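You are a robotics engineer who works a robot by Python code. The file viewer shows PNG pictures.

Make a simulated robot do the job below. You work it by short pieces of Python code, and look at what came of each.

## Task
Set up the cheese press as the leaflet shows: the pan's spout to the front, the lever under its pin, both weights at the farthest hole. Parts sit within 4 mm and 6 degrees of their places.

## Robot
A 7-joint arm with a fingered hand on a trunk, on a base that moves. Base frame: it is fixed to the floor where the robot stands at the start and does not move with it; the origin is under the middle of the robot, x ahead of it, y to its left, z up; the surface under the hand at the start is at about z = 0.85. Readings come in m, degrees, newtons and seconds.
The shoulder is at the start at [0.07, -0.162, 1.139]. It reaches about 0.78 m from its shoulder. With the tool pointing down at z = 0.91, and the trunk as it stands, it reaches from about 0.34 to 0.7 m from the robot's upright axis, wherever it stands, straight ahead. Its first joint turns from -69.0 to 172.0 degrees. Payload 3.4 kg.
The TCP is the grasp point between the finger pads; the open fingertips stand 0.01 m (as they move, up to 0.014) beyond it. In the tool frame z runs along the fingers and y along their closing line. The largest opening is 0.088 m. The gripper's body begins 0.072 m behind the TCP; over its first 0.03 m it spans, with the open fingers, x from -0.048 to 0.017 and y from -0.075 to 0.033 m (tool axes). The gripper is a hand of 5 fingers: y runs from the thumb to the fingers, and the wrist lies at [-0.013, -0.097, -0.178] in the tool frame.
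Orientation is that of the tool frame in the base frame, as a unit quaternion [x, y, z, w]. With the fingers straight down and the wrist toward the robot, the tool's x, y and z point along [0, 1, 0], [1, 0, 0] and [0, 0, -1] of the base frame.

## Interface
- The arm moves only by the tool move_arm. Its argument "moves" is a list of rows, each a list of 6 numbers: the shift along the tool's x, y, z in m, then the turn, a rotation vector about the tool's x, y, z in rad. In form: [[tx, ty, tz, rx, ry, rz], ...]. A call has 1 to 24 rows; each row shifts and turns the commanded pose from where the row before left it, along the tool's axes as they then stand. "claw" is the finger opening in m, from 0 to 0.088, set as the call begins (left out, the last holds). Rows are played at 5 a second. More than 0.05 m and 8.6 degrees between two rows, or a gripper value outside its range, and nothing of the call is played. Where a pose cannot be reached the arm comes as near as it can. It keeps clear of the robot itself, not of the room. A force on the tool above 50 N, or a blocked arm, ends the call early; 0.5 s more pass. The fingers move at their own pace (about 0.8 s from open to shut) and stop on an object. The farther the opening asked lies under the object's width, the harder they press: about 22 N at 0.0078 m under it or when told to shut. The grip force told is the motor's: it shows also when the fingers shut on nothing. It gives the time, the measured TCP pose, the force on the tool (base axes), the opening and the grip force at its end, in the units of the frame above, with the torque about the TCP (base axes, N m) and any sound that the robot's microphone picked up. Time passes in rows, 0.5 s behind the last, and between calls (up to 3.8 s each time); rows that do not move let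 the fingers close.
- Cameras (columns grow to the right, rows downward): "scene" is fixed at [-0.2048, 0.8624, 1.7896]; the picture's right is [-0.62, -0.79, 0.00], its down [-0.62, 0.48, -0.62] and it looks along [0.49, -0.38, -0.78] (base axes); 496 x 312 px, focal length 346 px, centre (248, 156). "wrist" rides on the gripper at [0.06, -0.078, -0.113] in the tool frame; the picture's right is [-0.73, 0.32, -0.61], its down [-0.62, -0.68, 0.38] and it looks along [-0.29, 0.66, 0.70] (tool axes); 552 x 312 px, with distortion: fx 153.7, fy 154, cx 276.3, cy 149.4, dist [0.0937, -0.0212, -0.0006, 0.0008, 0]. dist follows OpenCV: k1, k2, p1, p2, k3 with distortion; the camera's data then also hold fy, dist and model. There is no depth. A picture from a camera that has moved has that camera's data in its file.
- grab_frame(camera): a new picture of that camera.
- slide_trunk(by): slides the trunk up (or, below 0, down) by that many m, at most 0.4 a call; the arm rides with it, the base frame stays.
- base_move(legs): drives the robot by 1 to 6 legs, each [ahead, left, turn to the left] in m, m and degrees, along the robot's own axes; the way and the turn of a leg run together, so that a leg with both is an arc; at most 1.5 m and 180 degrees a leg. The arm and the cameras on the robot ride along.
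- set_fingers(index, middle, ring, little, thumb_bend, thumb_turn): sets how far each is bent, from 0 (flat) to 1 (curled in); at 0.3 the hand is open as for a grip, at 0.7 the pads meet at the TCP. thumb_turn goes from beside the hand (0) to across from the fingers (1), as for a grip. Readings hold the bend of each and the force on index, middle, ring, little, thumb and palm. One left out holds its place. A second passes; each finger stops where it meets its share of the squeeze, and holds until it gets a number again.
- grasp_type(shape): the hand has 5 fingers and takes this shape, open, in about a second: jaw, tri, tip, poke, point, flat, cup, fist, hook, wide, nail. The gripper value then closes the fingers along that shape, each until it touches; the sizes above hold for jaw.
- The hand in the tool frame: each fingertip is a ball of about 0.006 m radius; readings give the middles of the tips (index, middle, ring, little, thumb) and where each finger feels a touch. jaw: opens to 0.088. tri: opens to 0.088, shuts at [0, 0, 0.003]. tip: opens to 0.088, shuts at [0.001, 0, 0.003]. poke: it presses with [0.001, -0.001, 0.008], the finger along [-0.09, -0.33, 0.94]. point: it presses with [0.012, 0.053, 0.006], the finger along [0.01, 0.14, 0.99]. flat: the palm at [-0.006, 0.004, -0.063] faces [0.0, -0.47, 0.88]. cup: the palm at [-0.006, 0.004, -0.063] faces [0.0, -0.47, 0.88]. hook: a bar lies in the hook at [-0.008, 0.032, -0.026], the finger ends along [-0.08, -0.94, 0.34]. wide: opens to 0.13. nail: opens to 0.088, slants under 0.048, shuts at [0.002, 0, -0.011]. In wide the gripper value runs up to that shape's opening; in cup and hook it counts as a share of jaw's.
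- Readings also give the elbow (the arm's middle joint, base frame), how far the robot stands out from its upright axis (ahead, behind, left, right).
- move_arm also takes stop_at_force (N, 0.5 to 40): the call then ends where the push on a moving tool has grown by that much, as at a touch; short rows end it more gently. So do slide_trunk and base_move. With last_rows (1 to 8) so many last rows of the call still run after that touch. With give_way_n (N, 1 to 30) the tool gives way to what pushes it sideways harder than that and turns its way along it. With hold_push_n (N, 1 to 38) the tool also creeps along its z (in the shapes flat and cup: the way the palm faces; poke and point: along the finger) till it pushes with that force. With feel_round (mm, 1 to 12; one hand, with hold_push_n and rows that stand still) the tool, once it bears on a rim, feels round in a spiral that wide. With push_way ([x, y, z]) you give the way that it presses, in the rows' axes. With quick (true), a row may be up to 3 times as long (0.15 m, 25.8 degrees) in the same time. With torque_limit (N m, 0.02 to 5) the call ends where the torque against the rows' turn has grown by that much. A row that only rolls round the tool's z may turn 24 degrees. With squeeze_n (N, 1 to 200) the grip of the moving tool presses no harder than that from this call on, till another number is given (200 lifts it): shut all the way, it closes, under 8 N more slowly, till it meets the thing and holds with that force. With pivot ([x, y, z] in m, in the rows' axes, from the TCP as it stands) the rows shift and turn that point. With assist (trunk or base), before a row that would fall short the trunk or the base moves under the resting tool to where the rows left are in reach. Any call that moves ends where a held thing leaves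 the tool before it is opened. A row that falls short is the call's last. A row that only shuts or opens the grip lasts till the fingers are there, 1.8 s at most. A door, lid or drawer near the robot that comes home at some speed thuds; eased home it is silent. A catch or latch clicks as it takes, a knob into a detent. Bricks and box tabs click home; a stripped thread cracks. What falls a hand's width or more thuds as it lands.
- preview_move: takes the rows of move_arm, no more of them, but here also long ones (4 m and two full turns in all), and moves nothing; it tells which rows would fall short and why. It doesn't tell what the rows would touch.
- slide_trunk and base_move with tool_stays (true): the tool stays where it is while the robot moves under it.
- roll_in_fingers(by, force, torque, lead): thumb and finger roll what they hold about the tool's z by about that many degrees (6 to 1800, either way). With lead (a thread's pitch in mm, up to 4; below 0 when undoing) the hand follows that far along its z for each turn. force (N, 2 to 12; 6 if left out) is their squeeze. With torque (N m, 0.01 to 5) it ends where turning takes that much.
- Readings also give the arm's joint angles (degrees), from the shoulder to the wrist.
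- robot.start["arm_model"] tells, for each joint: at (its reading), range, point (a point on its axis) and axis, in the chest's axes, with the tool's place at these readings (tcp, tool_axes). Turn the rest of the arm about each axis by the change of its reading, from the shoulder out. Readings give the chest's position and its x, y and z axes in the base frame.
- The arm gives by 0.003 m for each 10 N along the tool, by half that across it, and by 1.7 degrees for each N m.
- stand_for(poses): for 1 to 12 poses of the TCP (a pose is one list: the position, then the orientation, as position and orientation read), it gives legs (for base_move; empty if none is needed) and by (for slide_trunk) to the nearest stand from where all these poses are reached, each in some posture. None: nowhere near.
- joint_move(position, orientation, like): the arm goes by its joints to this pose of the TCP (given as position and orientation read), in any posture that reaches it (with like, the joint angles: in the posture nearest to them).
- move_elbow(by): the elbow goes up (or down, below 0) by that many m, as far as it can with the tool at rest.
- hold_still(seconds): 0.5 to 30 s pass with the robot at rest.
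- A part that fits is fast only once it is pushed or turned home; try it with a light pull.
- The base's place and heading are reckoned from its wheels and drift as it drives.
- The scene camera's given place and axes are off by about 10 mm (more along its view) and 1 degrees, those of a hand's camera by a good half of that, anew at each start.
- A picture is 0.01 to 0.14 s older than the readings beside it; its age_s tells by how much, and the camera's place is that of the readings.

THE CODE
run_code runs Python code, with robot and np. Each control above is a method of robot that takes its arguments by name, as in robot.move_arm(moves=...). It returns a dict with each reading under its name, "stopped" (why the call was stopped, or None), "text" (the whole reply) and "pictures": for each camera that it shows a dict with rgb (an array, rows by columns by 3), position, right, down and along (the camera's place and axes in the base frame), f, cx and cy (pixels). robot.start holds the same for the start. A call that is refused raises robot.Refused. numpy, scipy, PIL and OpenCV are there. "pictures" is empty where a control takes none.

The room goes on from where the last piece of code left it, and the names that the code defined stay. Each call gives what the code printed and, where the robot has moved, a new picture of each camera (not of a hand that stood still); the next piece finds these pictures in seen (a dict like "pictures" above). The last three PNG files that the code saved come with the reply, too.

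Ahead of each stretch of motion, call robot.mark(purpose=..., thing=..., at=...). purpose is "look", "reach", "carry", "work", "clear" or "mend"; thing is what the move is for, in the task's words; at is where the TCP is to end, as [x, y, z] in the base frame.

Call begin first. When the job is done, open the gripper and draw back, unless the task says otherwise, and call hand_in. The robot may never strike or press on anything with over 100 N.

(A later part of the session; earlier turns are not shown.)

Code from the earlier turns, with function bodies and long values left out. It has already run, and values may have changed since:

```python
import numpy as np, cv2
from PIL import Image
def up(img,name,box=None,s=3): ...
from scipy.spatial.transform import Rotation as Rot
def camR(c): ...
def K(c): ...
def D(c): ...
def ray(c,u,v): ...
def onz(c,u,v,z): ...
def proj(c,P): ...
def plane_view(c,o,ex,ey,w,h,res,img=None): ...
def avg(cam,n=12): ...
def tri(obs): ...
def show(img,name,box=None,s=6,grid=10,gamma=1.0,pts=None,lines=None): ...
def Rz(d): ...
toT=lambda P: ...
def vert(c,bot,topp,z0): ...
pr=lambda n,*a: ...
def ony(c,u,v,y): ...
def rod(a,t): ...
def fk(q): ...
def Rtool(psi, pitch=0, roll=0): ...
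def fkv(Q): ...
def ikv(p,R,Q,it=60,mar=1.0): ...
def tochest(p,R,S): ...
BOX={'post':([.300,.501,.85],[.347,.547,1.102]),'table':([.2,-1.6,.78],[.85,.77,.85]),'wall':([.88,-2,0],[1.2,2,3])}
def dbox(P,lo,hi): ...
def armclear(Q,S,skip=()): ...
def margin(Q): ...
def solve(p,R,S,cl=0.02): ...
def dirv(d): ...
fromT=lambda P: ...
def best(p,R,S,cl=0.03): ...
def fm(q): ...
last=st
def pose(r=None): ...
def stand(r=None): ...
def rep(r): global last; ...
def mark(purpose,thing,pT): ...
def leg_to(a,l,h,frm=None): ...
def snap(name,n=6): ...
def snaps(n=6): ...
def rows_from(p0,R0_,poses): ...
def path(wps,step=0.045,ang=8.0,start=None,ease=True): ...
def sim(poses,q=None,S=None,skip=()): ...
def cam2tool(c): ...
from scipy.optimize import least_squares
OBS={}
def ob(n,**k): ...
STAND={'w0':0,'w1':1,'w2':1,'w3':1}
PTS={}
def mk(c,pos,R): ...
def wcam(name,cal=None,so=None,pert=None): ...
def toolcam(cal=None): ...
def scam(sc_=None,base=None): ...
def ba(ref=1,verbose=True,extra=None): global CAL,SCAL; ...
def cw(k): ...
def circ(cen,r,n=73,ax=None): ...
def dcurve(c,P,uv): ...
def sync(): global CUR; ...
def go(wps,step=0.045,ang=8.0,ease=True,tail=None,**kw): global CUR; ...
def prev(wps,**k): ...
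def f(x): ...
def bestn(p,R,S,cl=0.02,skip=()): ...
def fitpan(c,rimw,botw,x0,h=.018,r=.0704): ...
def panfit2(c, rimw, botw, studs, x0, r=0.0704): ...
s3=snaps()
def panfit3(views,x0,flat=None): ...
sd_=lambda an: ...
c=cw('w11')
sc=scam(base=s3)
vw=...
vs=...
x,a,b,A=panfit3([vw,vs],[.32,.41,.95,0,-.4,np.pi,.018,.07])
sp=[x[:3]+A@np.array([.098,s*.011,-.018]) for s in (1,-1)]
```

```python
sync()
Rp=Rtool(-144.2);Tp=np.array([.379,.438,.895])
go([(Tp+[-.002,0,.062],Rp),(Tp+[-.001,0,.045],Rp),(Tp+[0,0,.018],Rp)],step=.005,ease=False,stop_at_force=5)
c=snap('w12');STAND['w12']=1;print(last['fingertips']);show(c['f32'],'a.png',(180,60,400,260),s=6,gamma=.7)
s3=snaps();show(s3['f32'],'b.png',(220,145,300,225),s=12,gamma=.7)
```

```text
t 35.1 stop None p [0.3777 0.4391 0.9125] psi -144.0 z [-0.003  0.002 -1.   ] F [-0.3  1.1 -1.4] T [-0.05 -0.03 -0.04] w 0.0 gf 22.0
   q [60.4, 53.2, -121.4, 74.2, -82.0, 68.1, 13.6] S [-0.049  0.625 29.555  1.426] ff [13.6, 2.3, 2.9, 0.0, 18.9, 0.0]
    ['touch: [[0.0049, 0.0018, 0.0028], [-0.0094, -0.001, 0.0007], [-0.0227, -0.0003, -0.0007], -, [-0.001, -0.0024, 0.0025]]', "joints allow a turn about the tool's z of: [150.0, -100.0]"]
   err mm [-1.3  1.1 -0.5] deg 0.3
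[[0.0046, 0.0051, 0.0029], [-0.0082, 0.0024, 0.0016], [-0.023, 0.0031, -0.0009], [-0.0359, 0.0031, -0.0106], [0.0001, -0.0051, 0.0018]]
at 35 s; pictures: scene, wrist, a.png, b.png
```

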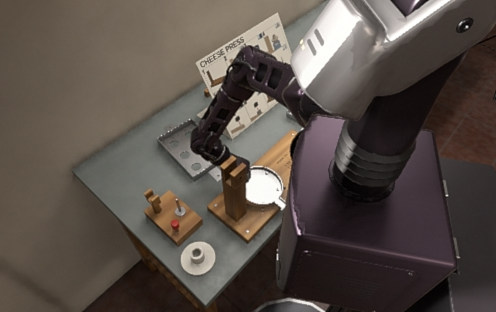

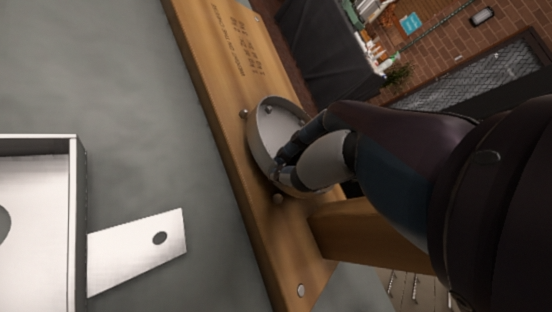

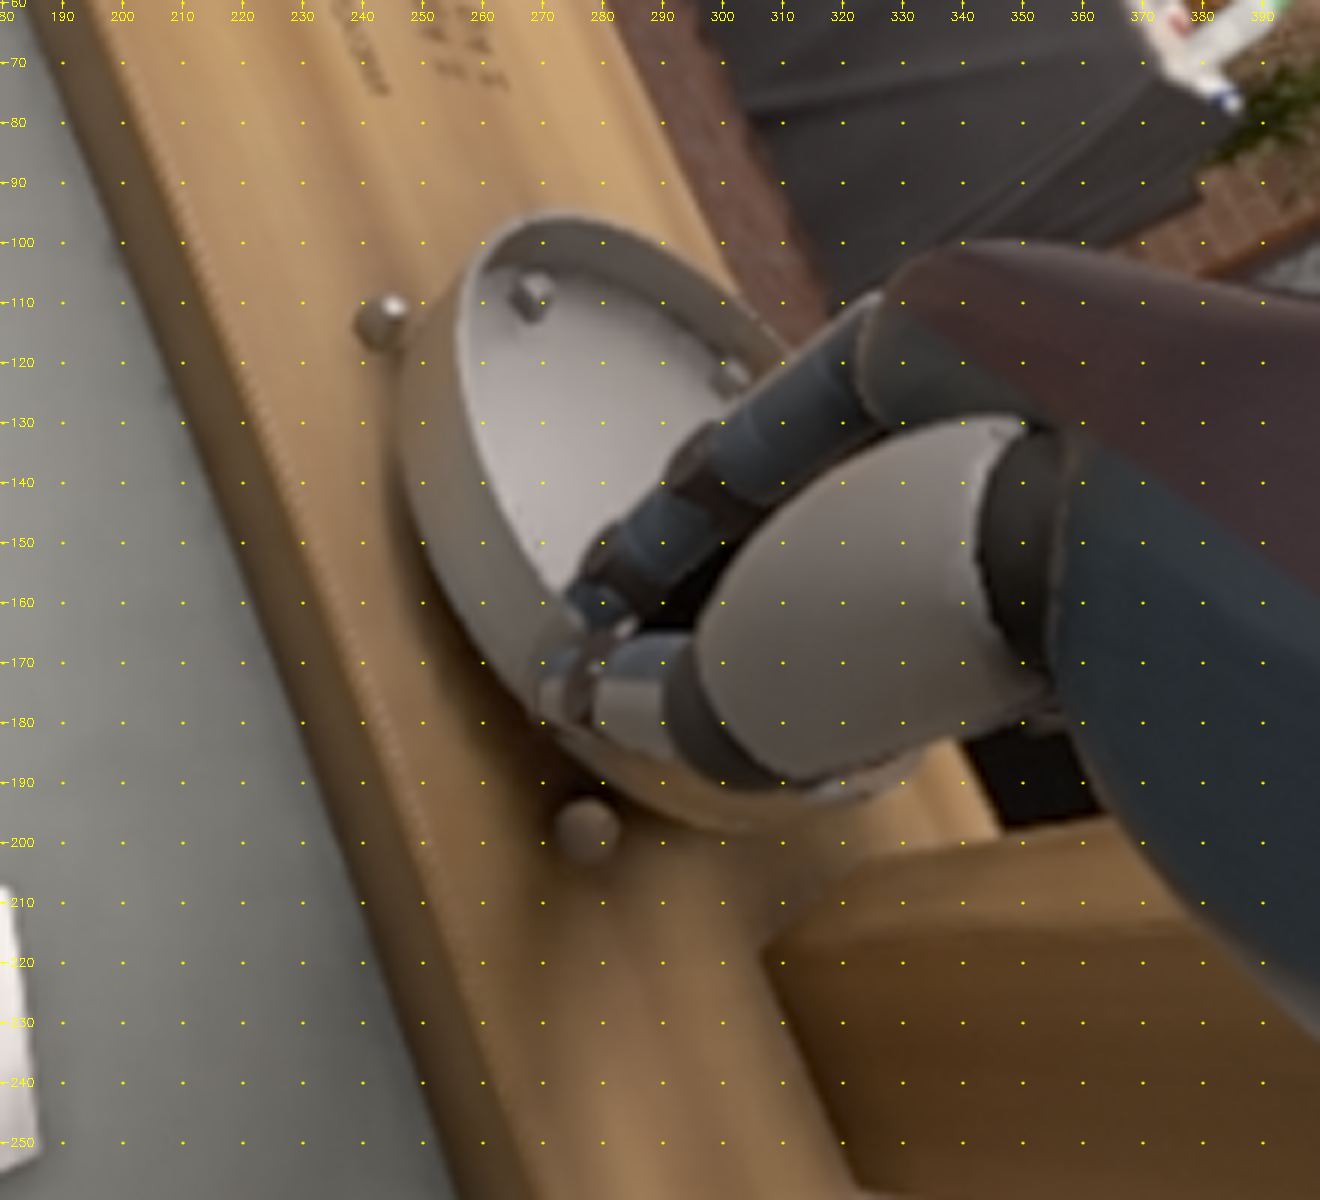

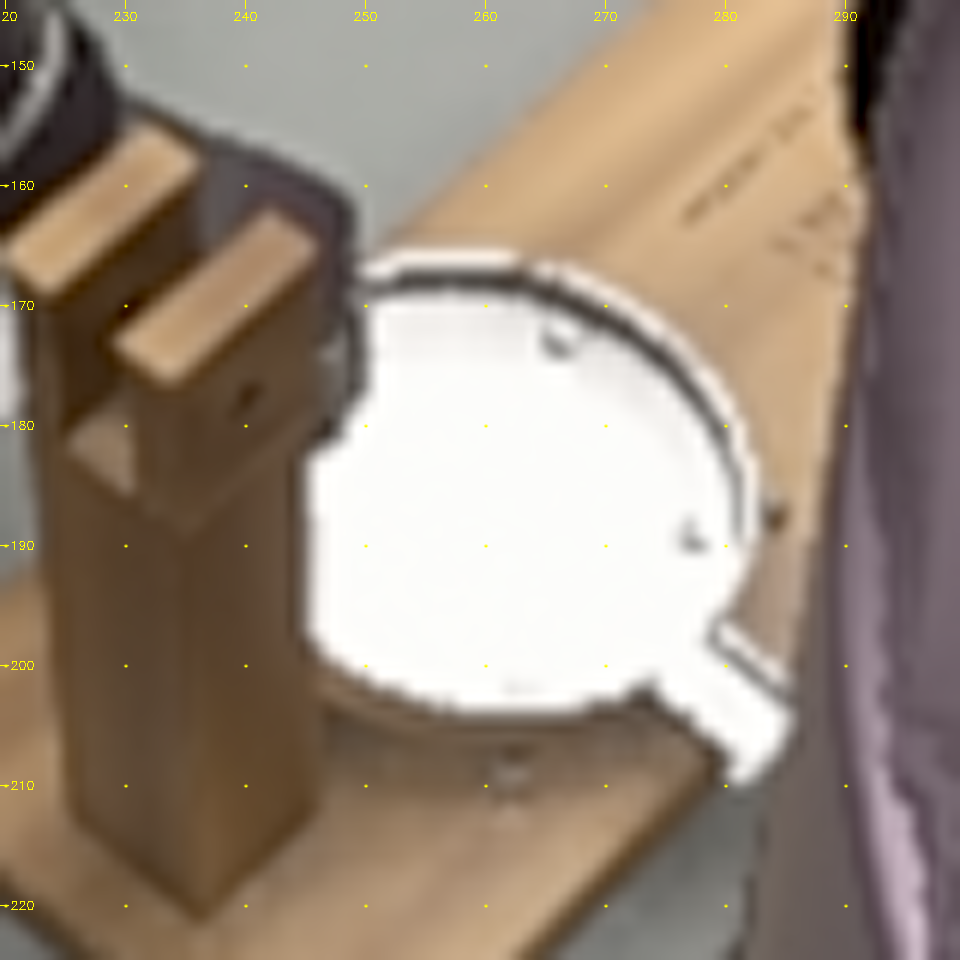

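```python
ob('st1',w12=(245.3,110.8));ob('pBR',w12=(306.7,218.5));ob('pBL',w12=(323,257.3,.7));ob('s1',w12=(301,290.5,.8));ob('tabh',w12=(160,238,.7))
ba(verbose=False)
c=cw('w12');sc=scam(base=s3)
vw=(c,[(255.6,115),(257,106),(262,98.5),(272,94.6),(285,97.5),(298,106),(308,115.5),(256.7,128),(261,142),(268,154),(272,159.5),(320,193.3),(329,190)],[(246,130),(247,141),(251,154),(258,166),(266,176),(280,189),(292,196),(303,198.3)],[(sd_(108),(269,107.5)),(sd_(36),(302,121.5))],1)
vs=(sc,[(257,165.3),(267,166.8),(275,172),(281,180),(283,187),(247,199),(255,203),(264,204)],[],[(sd_(108),(266.3,172)),(sd_(36),(278,188.3))],.6)
x,a,b,A=panfit3([vw,vs],[.32,.41,.9,0,-.1,np.pi,.018,.07])
print('tcp',c['tcp'],'tcp in pan',A.T@(c['tcp']-x[:3]),'bottom centre',x[:3]-x[6]*A[:,2])
for n in ('st1','st2','st4'): print(n,PTS[n].round(4),'gap',np.linalg.norm(b[:,:2]-PTS[n][:2],axis=1).min().round(4))
sp=[x[:3]+A@np.array([.098,s*.011,-.018]) for s in (1,-1)]
show(c['f32'],'a.png',(225,85,355,220),s=8,gamma=.7,lines=[proj(c,a),proj(c,b)]);show(s3['f32'],'b.png',(220,145,300,225),s=12,gamma=.7,lines=[proj(sc,a),proj(sc,b)],pts=proj(sc,sp))
```

```text
cost 49.07180769672229 144 cal mm [-2.5 -7.3  2.9] [0.4 0.5 0.5] deg [ 0.29 -0.05 -0.19] [0.12 0.08 0.1 ]
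scene [-0.0008  0.0052  0.0078 -0.0009 -0.0019 -0.0133] {0: array([ 0.0005,  0.0059, -0.0147])}
centre [0.3153 0.4131 0.9066] normal [-0.097 -0.076  0.992] tilt 7.1 spout 180.4 h 0.0190 r 0.0701 lowest [0.2642 0.3695 0.8792] rms 0.39
tcp [0.37763941 0.43843949 0.91196441] tcp in pan [-0.06262498 -0.02499582 -0.00270737] bottom centre [0.31716813 0.41454079 0.88782042]
st1 [0.3674 0.3588 0.888 ] gap 0.0055
st2 [0.2607 0.36   0.8883] gap 0.0092
st4 [0.3686 0.4663 0.8889] gap 0.0034
at 35 s; pictures: a.png, b.png
```

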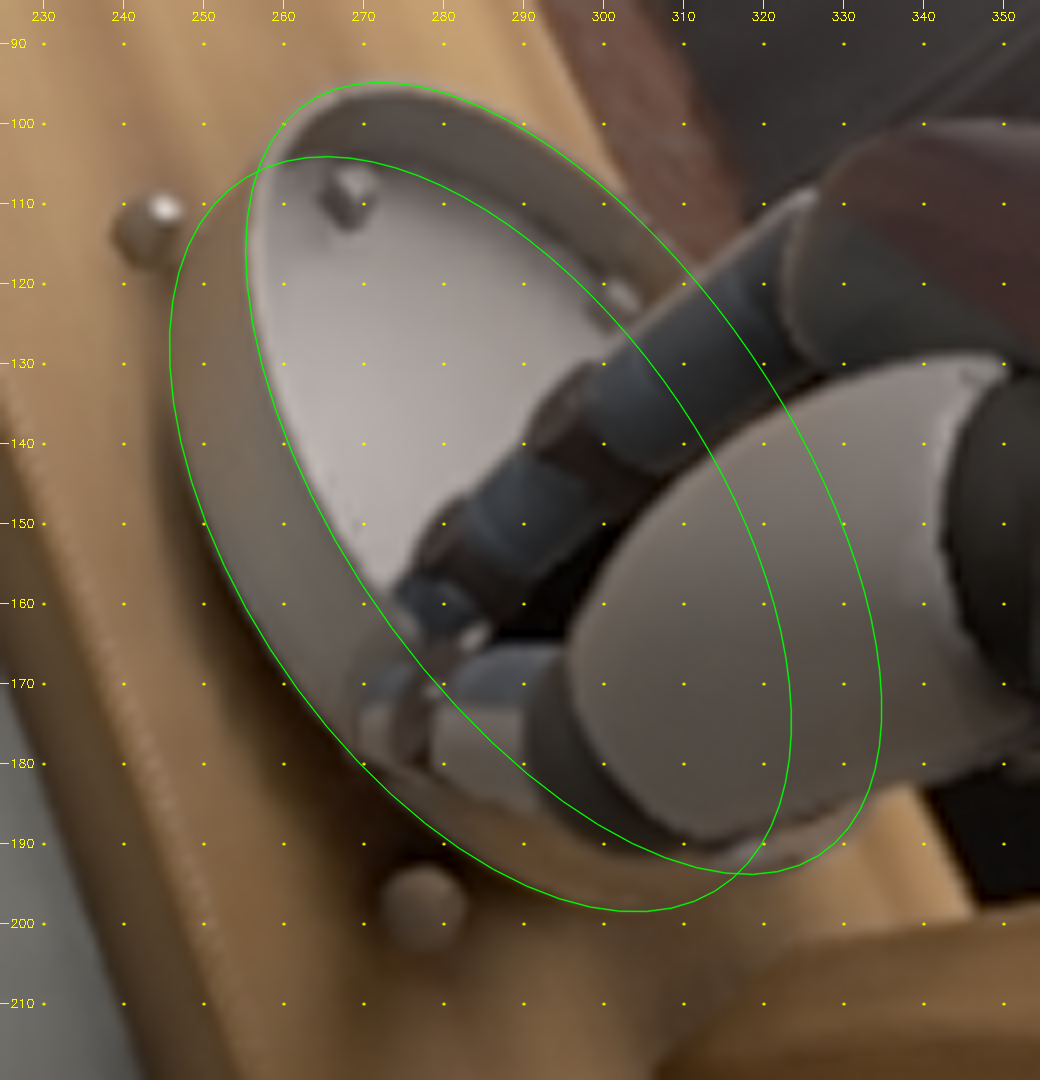

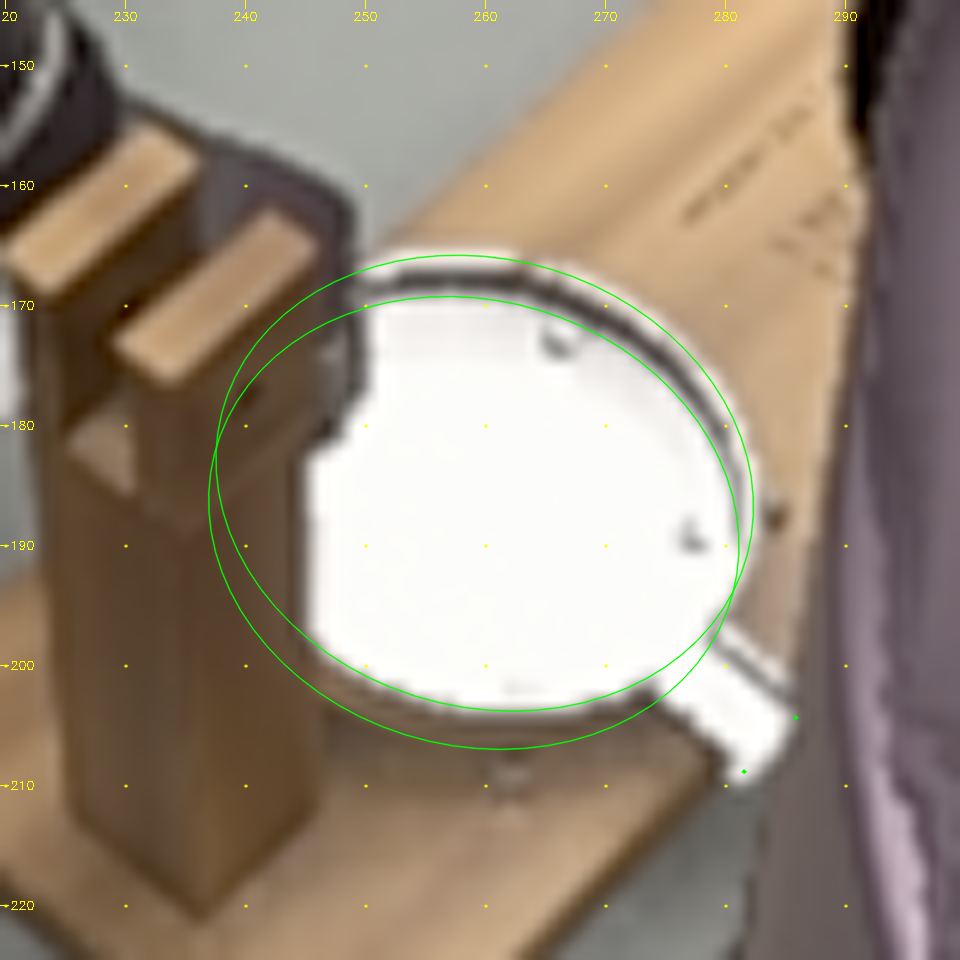

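```python
sync();Rp=Rtool(-145);Tp=np.array([.378,.4367,.892])
go([(Tp+[0,0,.012],Rp),(Tp,Rp)],step=.003,ease=False,stop_at_force=4)
c=snap('w13');STAND['w13']=1;print(cw('w13')['tcp'])
if last['position'][2]<.899:
    mark('clear','pan',Tp+[0,0,.06])
    sync();p0,R0_=CUR
    rep(robot.move_arm(moves=[[0]*6],claw=0.018))
    go([(p0+[0,0,.02],R0_),(p0+[0,-.005,.07],R0_)],step=.025)
c=snap('w14');STAND['w14']=1;show(c['f32'],'a.png',(180,60,400,260),s=6,gamma=.7)
s3=snaps();show(s3['f32'],'b.png',(220,145,300,225),s=12,gamma=.7)
```

```text
t 37.3 stop stopped in row 7: the force on the tool changed by as much as was asked; the commanded pose now lies on the row's line, as far along as the tool got p [0.3769 0.4366 0.896 ] psi -145.0 z [-0.01  -0.005 -1.   ] F [-0.1 -0.8 -1.1] T [-0.05  0.02 -0.06] w 0.0 gf 22.3
   q [57.2, 50.6, -120.4, 68.2, -79.9, 67.4, 11.1] S [-0.05   0.626 29.555  1.426] ff [15.4, 2.3, 1.6, 0.0, 18.1, 0.0]
    ['touch: [[0.0051, 0.0013, 0.0029], [-0.0089, -0.0021, 0.0009], [-0.0233, -0.0008, -0.001], -, [-0.001, -0.002, 0.002]]', "joints allow a turn about the tool's z of: [160.0, -100.0]", "stopped in row 7: the force on the tool changed by as much as was asked; the commanded pose now lies on the row's line, as far along as the tool got"]
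   err mm [-1.1 -0.1  4. ] deg 0.7
[0.37700793 0.43565334 0.89630852]
t 38.5 stop None p [0.3771 0.4381 0.896 ] psi -144.9 z [-0.009 -0.004 -1.   ] F [-0.9  0.2 -1.4] T [ 0.04 -0.01 -0.01] w 0.0181 gf 0.0
   q [57.1, 50.5, -120.4, 68.1, -79.9, 67.3, 11.0] S [-0.05   0.626 29.555  1.426] ff [0.1, 0.0, 0.0, 0.0, 0.1, 0.0]
    ['mean force: [-0.07, -0.08, 0.33]', "joints allow a turn about the tool's z of: [160.0, -100.0]"]
t 40.3 stop None p [0.3791 0.4327 0.9639] psi -145.5 z [-0.011 -0.002 -1.   ] F [ 0.1 -0.7  0.6] T [0.02 0.02 0.02] w 0.0192 gf 0.0
   q [67.3, 60.9, -120.7, 84.7, -83.8, 74.2, 17.3] S [-0.05   0.625 29.555  1.426] ff [0.0, 0.1, 0.1, 0.0, 0.0, 0.1]
    ["joints allow a turn about the tool's z of: [140.0, -100.0]"]
   err mm [ 2.1  2.1 -2.4] deg 0.7
at 40 s; pictures: scene, wrist, a.png, b.png
```

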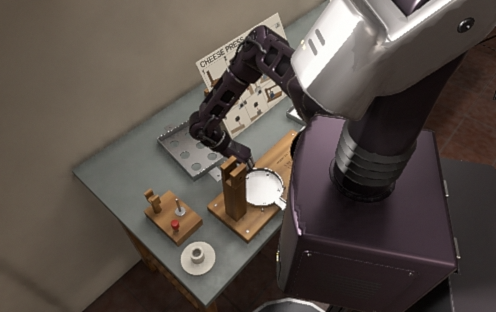

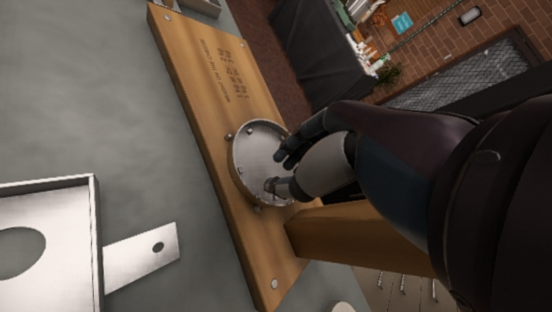

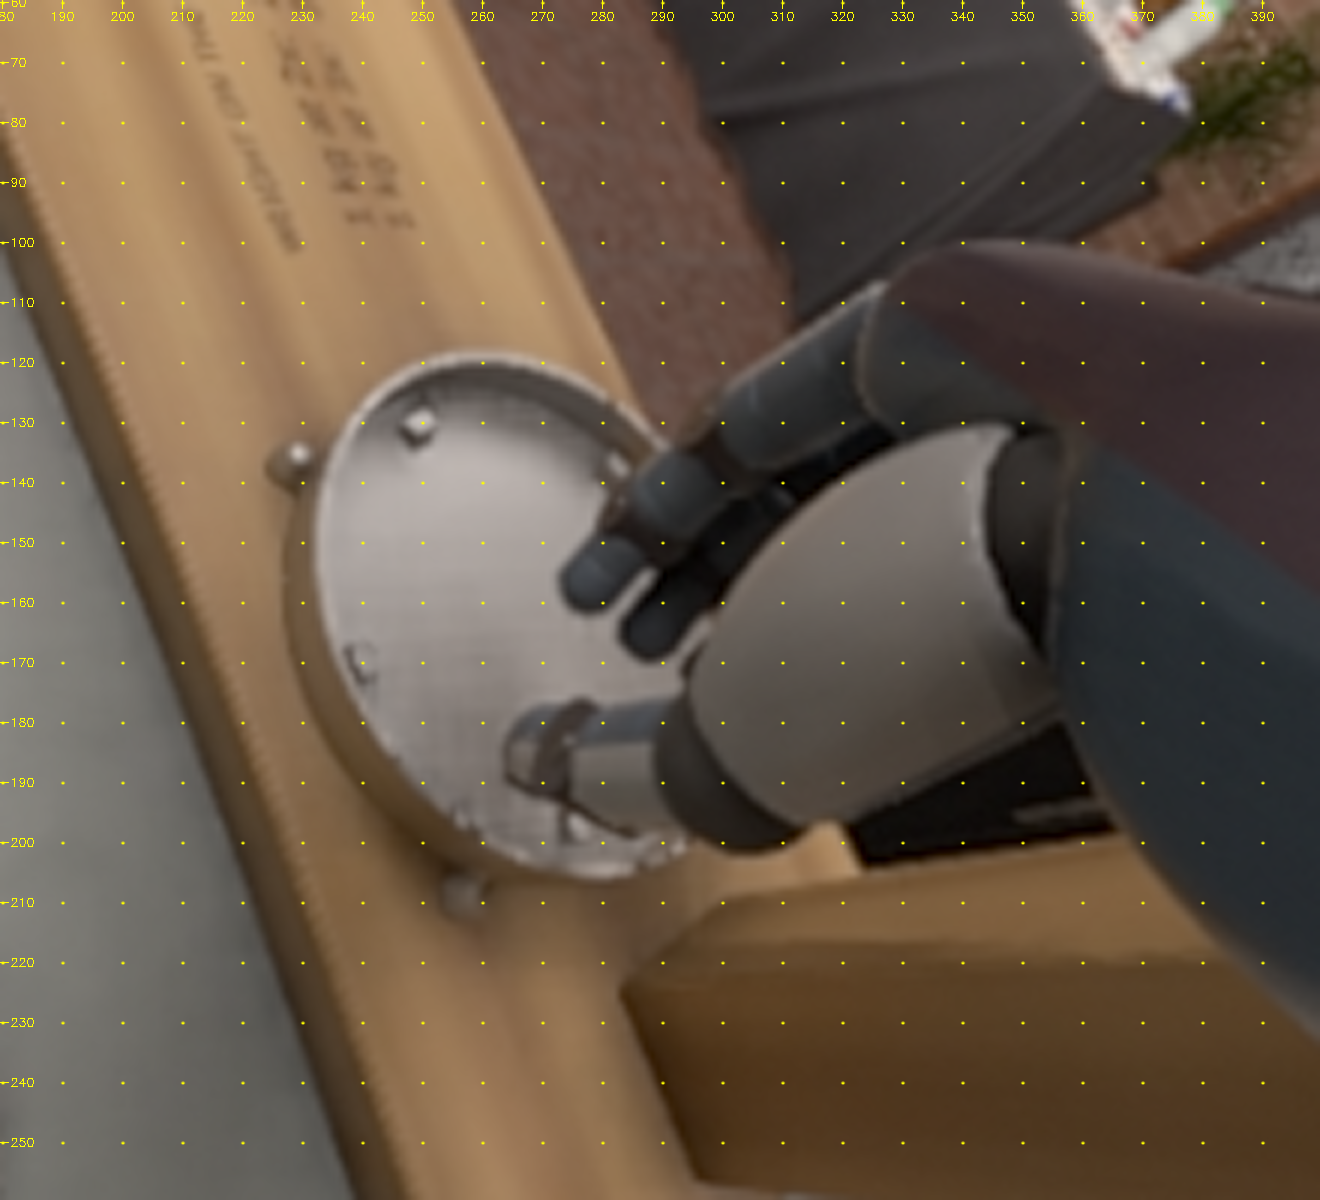

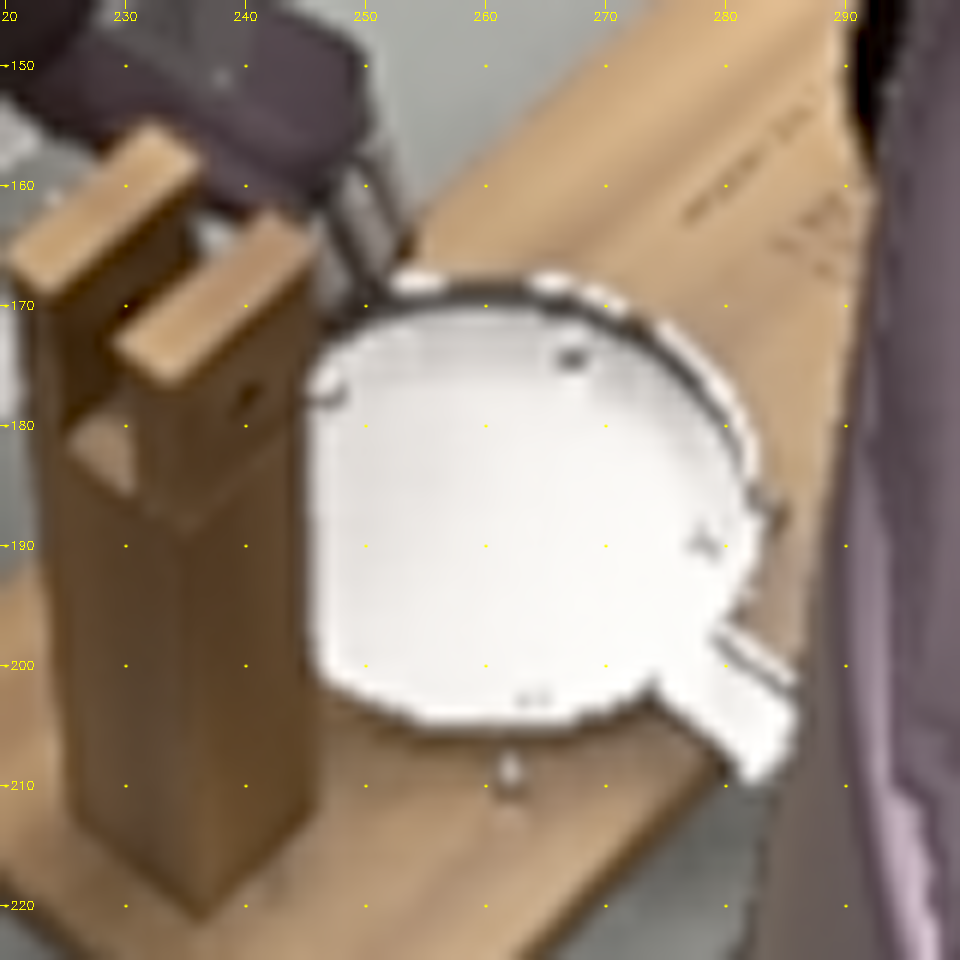

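```python
ob('st1',w14=(229.3,135.2));ob('pBR',w14=(283,224.3));ob('pBL',w14=(295.5,256,.7))
ba(verbose=False)
c=cw('w14');sc=scam(base=s3)
vw=(c,[(232,148),(234,136),(241,125.5),(250,119.5),(260,117.7),(272,120),(283,127),(290,133.5),(233.5,164),(238.5,178),(247,191),(258,201),(270,205.8),(281,206.3)],[(226.3,160),(229,175),(236,188),(246,199)],[(sd_(108),(249.7,129.7)),(sd_(36),(282.7,137)),(sd_(180),(240.3,169.5)),(sd_(252),(276.3,197.7))],1)
x,a,b,A=panfit3([vw],[.32,.41,.9,0,0,np.pi,.018,.07]);PANF=x
for n,uv in dict(mould=(377,89.5),weight=(356,103.5)).items(): print(n,onz(scam(),*uv,.852))
MO=np.r_[onz(scam(),377,89.5,.852)[:2],.935]
BOX['post']=([.292,.503,.85],[.339,.548,1.11])
tasks={'mpick':[(MO,Rtool(p)) for p in (-45,-20,0)],'mplace':[(np.r_[.315,.413,.97],Rtool(p)) for p in (0,20)],'fpick':[(np.r_[.303,.697,.89],Rtool(p)) for p in (0,30,60)],'plpick':[(np.r_[.497,.678,.955],Rtool(0))],'plplace':[(np.r_[.315,.413,1.07],Rtool(0))],'pinpick':[(np.r_[.401,.682,.925],Rtool(p)) for p in (0,-30)]}
for S3 in [(-.1,.25,0),(-.05,.38,0),(-.05,.38,15),(0,.40,10),(-.1,.6,15)]:
    for z in (1.27,1.36):
        print(S3,z,{k:max([-1]+[int(margin(q)) for q in [bestn(p,R,S3+(z,),.02,('plunger','peg')) for p,R in v] if q is not None]) for k,v in tasks.items()})
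```

```text
cost 50.69048504368955 150 cal mm [-2.5 -7.3  2.8] [0.4 0.5 0.5] deg [ 0.3  -0.06 -0.19] [0.12 0.08 0.1 ]
scene [-0.0011  0.0054  0.0085 -0.0009 -0.0018 -0.0134] {0: array([ 0.0006,  0.0055, -0.0148])}
centre [0.3165 0.4121 0.8996] normal [-0.009  0.048  0.999] tilt 2.8 spout 178.7 h 0.0178 r 0.0699 lowest [0.3061 0.4803 0.8784] rms 0.27
mould [ 0.27588007 -0.29575872  0.852     ]
weight [ 0.29797212 -0.16415151  0.852     ]
(-0.1, 0.25, 0) 1.27 {'mpick': 49, 'mplace': 16, 'fpick': -1, 'plpick': -1, 'plplace': 11, 'pinpick': -1}
(-0.1, 0.25, 0) 1.36 {'mpick': 65, 'mplace': 16, 'fpick': -1, 'plpick': -1, 'plplace': 8, 'pinpick': -1}
(-0.05, 0.38, 0) 1.27 {'mpick': 54, 'mplace': 11, 'fpick': -1, 'plpick': -1, 'plplace': 8, 'pinpick': -1}
(-0.05, 0.38, 0) 1.36 {'mpick': 43, 'mplace': 11, 'fpick': -1, 'plpick': -1, 'plplace': 10, 'pinpick': -1}
(-0.05, 0.38, 15) 1.27 {'mpick': 47, 'mplace': 3, 'fpick': -1, 'plpick': -1, 'plplace': -1, 'pinpick': -1}
(-0.05, 0.38, 15) 1.36 {'mpick': 36, 'mplace': 3, 'fpick': 9, 'plpick': -1, 'plplace': 3, 'pinpick': -1}
(0, 0.4, 10) 1.27 {'mpick': 47, 'mplace': -1, 'fpick': -1, 'plpick': 4, 'plplace': -1, 'pinpick': -1}
(0, 0.4, 10) 1.36 {'mpick': 35, 'mplace': -1, 'fpick': 9, 'plpick': -1, 'plplace': -1, 'pinpick': -1}
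(-0.1, 0.6, 15) 1.27 {'mpick': -1, 'mplace': 7, 'fpick': 7, 'plpick': 23, 'plplace': -1, 'pinpick': 15}
(-0.1, 0.6, 15) 1.36 {'mpick': -1, 'mplace': 19, 'fpick': 16, 'plpick': 27, 'plplace': -1, 'pinpick': 17}
at 40 s; pictures: none, as the robot has not moved
```

```python
x2,a2,b2,A2=panfit3([vw],[.32,.41,.9,0,0,np.pi,.018,.07],flat=.880)
show(c['f32'],'a.png',(215,110,305,220),s=10,gamma=.7,lines=[proj(c,a),proj(c,b)],grid=0);show(c['f32'],'b.png',(215,110,305,220),s=10,gamma=.7,lines=[proj(c,a2),proj(c,b2)],grid=0)
Image.fromarray(np.hstack([np.array(Image.open(n)) for n in ('a.png','b.png')])).save('c.png')
tasks['mplace']=[(np.r_[.315,.413,.97],Rtool(p)) for p in (0,20,40)]
tasks['plplace']=[(np.r_[.315,.413,1.07],Rtool(0))]
for S3 in [(-.2,.25,0),(-.2,.35,0),(-.15,.2,0),(-.15,.75,0),(-.12,.8,0),(-.1,.7,10),(-.15,.7,15)]:
    for z in (1.3,1.42):
        print(S3,z,{k:max([-1]+[int(margin(q)) for q in [bestn(p,R,S3+(z,),.015,('plunger','peg')) for p,R in v] if q is not None]) for k,v in tasks.items() if (k[0]=='m')==(S3[1]<.5)})
```

```text
centre [0.3157 0.412  0.8993] normal [0.    0.001 1.   ] tilt 0.1 spout 177.9 h 0.0185 r 0.0703 lowest [0.3364 0.4791 0.8807] rms 0.49
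(-0.2, 0.25, 0) 1.3 {'mpick': 50, 'mplace': 26}
(-0.2, 0.25, 0) 1.42 {'mpick': 37, 'mplace': 20}
(-0.2, 0.35, 0) 1.3 {'mpick': 22, 'mplace': 33}
(-0.2, 0.35, 0) 1.42 {'mpick': -1, 'mplace': 37}
(-0.15, 0.2, 0) 1.3 {'mpick': 54, 'mplace': 19}
(-0.15, 0.2, 0) 1.42 {'mpick': 63, 'mplace': 14}
(-0.15, 0.75, 0) 1.3 {'fpick': 35, 'plpick': 31, 'plplace': 29, 'pinpick': 27}
(-0.15, 0.75, 0) 1.42 {'fpick': 48, 'plpick': 27, 'plplace': 38, 'pinpick': 35}
(-0.12, 0.8, 0) 1.3 {'fpick': 30, 'plpick': 32, 'plplace': 30, 'pinpick': 27}
(-0.12, 0.8, 0) 1.42 {'fpick': 50, 'plpick': 42, 'plplace': 40, 'pinpick': 36}
(-0.1, 0.7, 10) 1.3 {'fpick': 18, 'plpick': 27, 'plplace': 9, 'pinpick': 17}
(-0.1, 0.7, 10) 1.42 {'fpick': 34, 'plpick': 34, 'plplace': 19, 'pinpick': 24}
(-0.15, 0.7, 15) 1.3 {'fpick': 30, 'plpick': 32, 'plplace': 17, 'pinpick': 22}
(-0.15, 0.7, 15) 1.42 {'fpick': 41, 'plpick': 42, 'plplace': 27, 'pinpick': 31}
at 40 s; pictures: a.png, b.png, c.png
```

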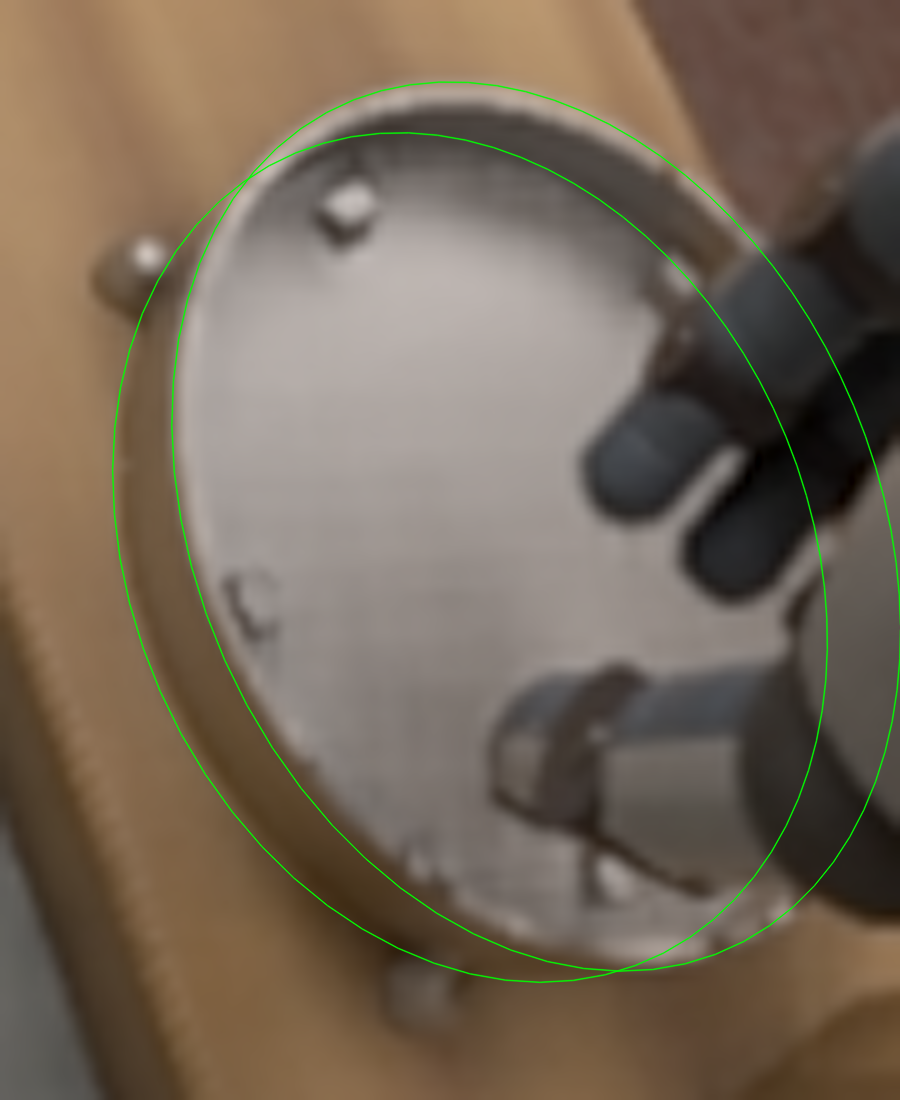

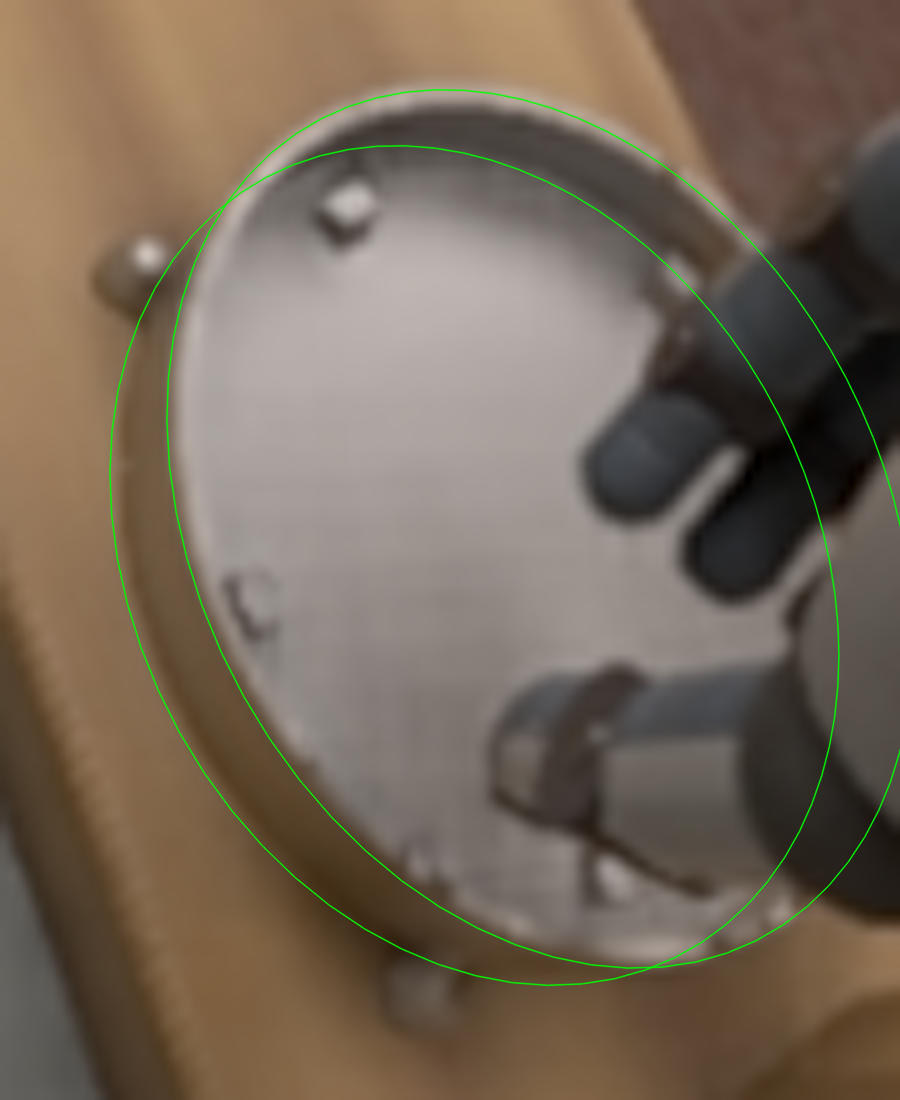

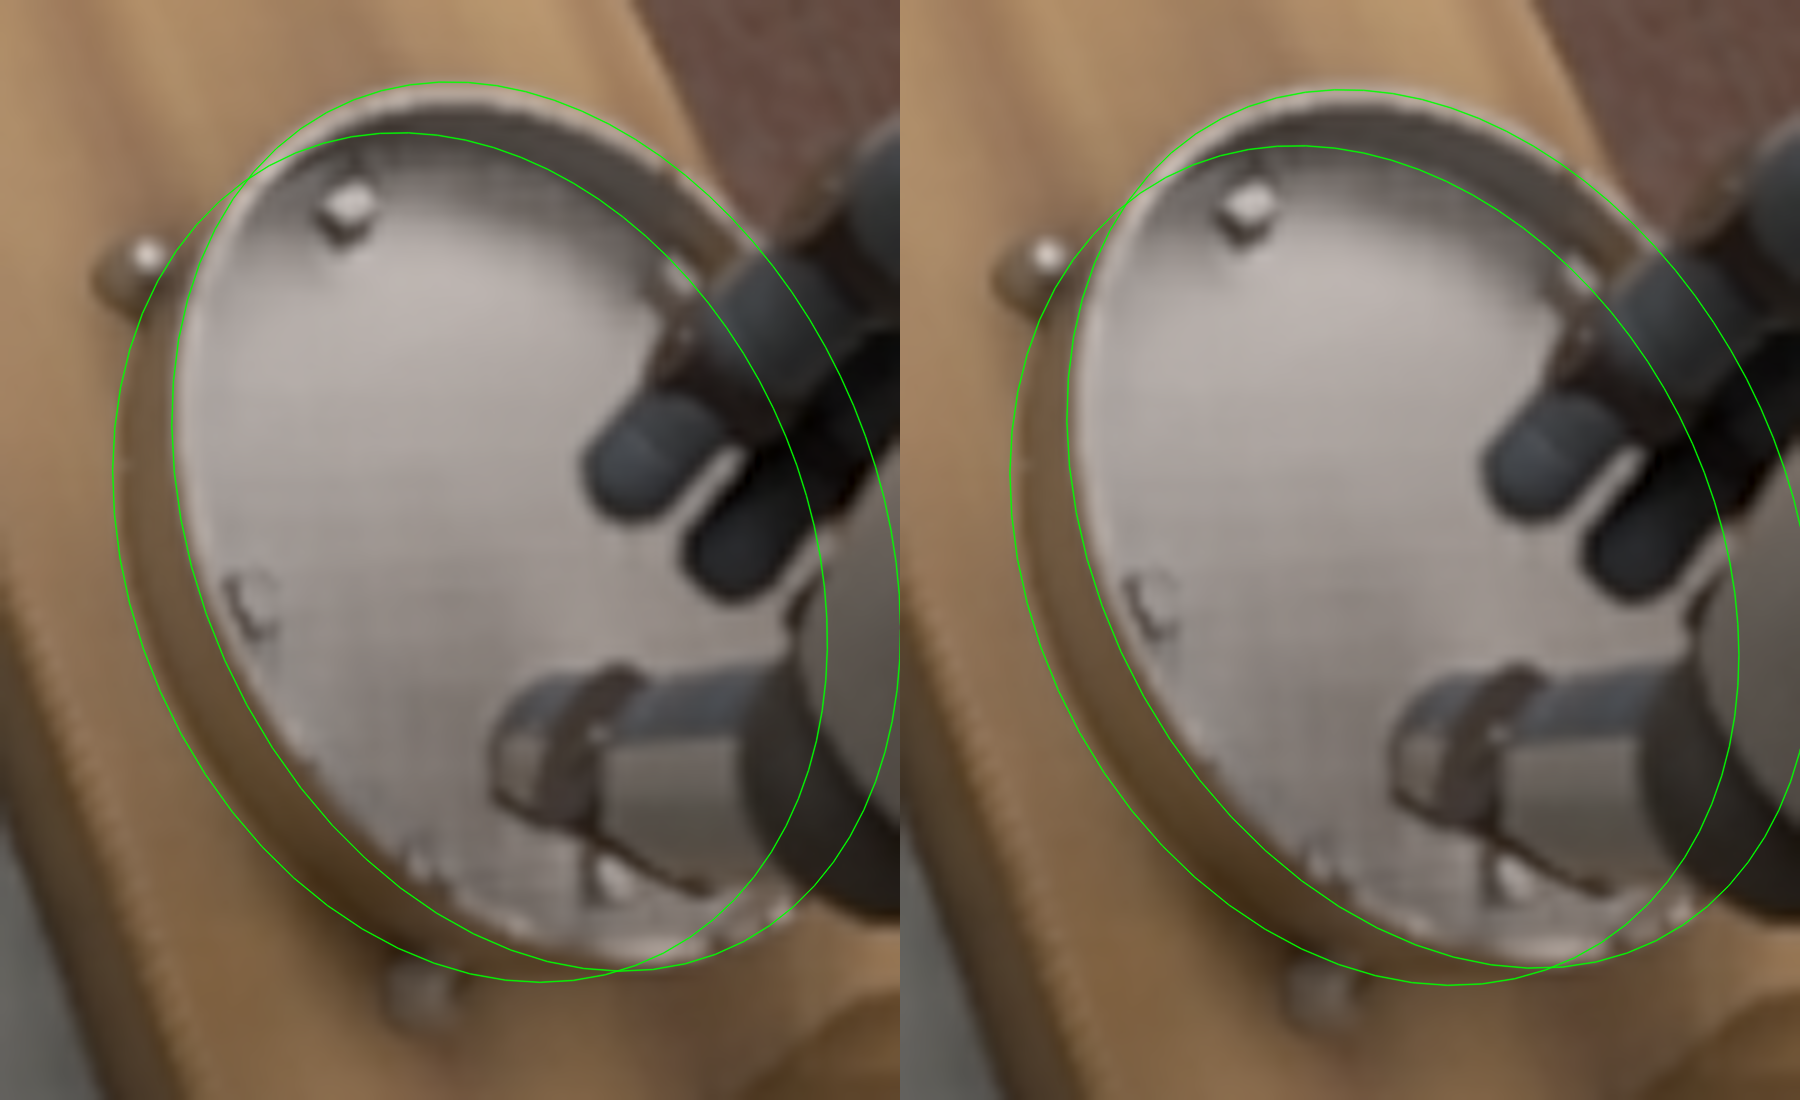

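```python
sync()
mark('reach','mould',MO)
w=[(np.r_[.385,.38,1.02],Rtool(-110)),(np.r_[.40,.34,1.04],Rtool(-75))]
prev(w+[(np.r_[.50,.27,1.10],Rtool(-15))])
go(w)
c=snap('w15');STAND['w15']=1;show(c['f32'],'a.png',s=3,gamma=.7,grid=20)
```

```text
sim n 18 err 0.0019 clear 0.038 margin 2 [  90.  106. -121.   98. -134.   35. -115.]
every row is in reach

t 42.8 stop None p [0.3984 0.3413 1.0422] psi -75.0 z [-0.002 -0.004 -1.   ] F [ 0.6 -0.5  0.1] T [ 0.03 -0.02 -0.02] w 0.0192 gf 0.1
   q [86.7, 87.0, -135.7, 116.1, -137.8, 80.0, -26.0] S [-0.049  0.625 29.555  1.428] ff [0.0, 0.1, 0.0, 0.0, 0.0, 0.0]
    ["joints allow a turn about the tool's z of: [360.0, -30.0]"]
   err mm [-1.6  1.3  2.2] deg 0.3
at 43 s; pictures: scene, wrist, a.png
```

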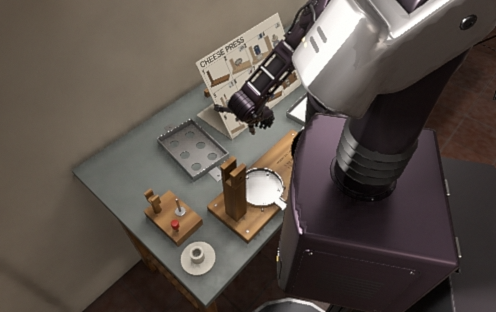

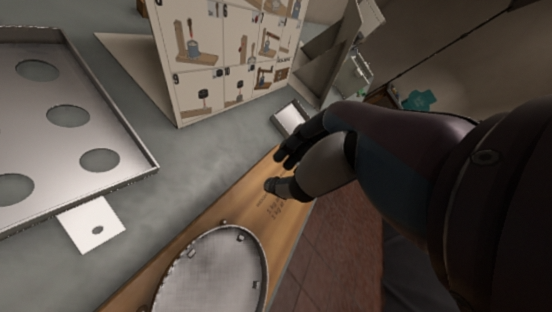

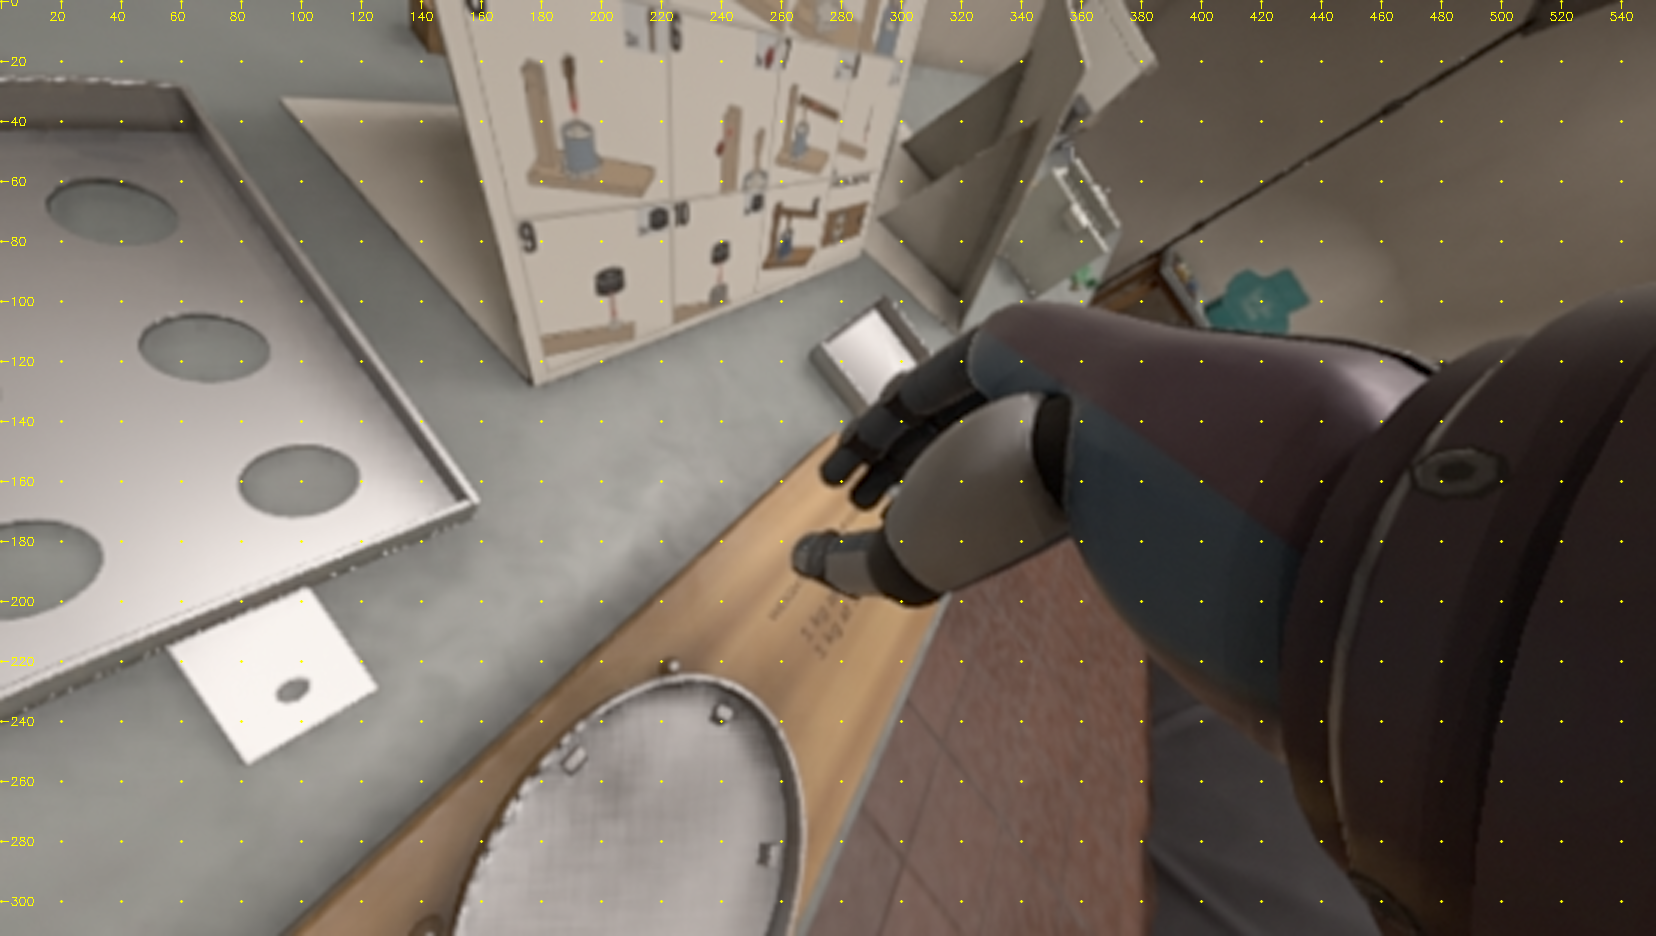

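```python
from scipy.ndimage import map_coordinates, gaussian_filter
def edges(c,P,sel=None,rng_=2.0,sign=0,thr=2.5):
    # refine image edge along the normal of a projected polyline
    q=proj(c,P);t=np.gradient(q,axis=0);n=np.stack([t[:,1],-t[:,0]],1);n/=np.linalg.norm(n,axis=1)[:,None]+1e-9
    s=np.arange(-rng_,rng_+.01,.1);out=[]
    for i in (range(len(q)) if sel is None else sel):
        if not(3<q[i,0]<c['f32'].shape[1]-4 and 3<q[i,1]<308): continue
        g=[]
        for ch in range(3):
            f=lambda d:map_coordinates(c['f32'][...,ch],[q[i,1]+n[i,1]*(s+d),q[i,0]+n[i,0]*(s+d)],order=1)
            g.append(f(.6)-f(-.6))
        g=np.array(g);m=np.linalg.norm(g,axis=0) if sign==0 else np.maximum(0,sign*g.sum(0))/1.7
        j=m.argmax()
        if m[j]>thr and 0<j<len(s)-1: out.append(tuple(q[i]+n[i]*s[j]))
    return out
ob('st1',w15=(224.4,221.3));ob('tabh',w15=(97.2,229.5));ob('lf1',w15=(177,128));ob('lf2',w15=(287,83.3));ob('trc',w15=(159.5,168.3,.7))
ba(verbose=False)
c=cw('w15');show(c['f32'],'a.png',(130,205,280,312),s=10,gamma=.7,lines=[proj(c,a2)])
show(c['f32'],'b.png',(130,205,280,312),s=10,gamma=.7,lines=[proj(c,a)])
```

```text
cost 57.48869757275028 160 cal mm [-2.5 -7.3  2.8] [0.4 0.5 0.5] deg [ 0.29 -0.06 -0.16] [0.11 0.08 0.09]
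scene [-0.0005  0.005   0.0063 -0.0018 -0.0018 -0.012 ] {0: array([ 0.    ,  0.0076, -0.0111])}
at 43 s; pictures: a.png, b.png
```

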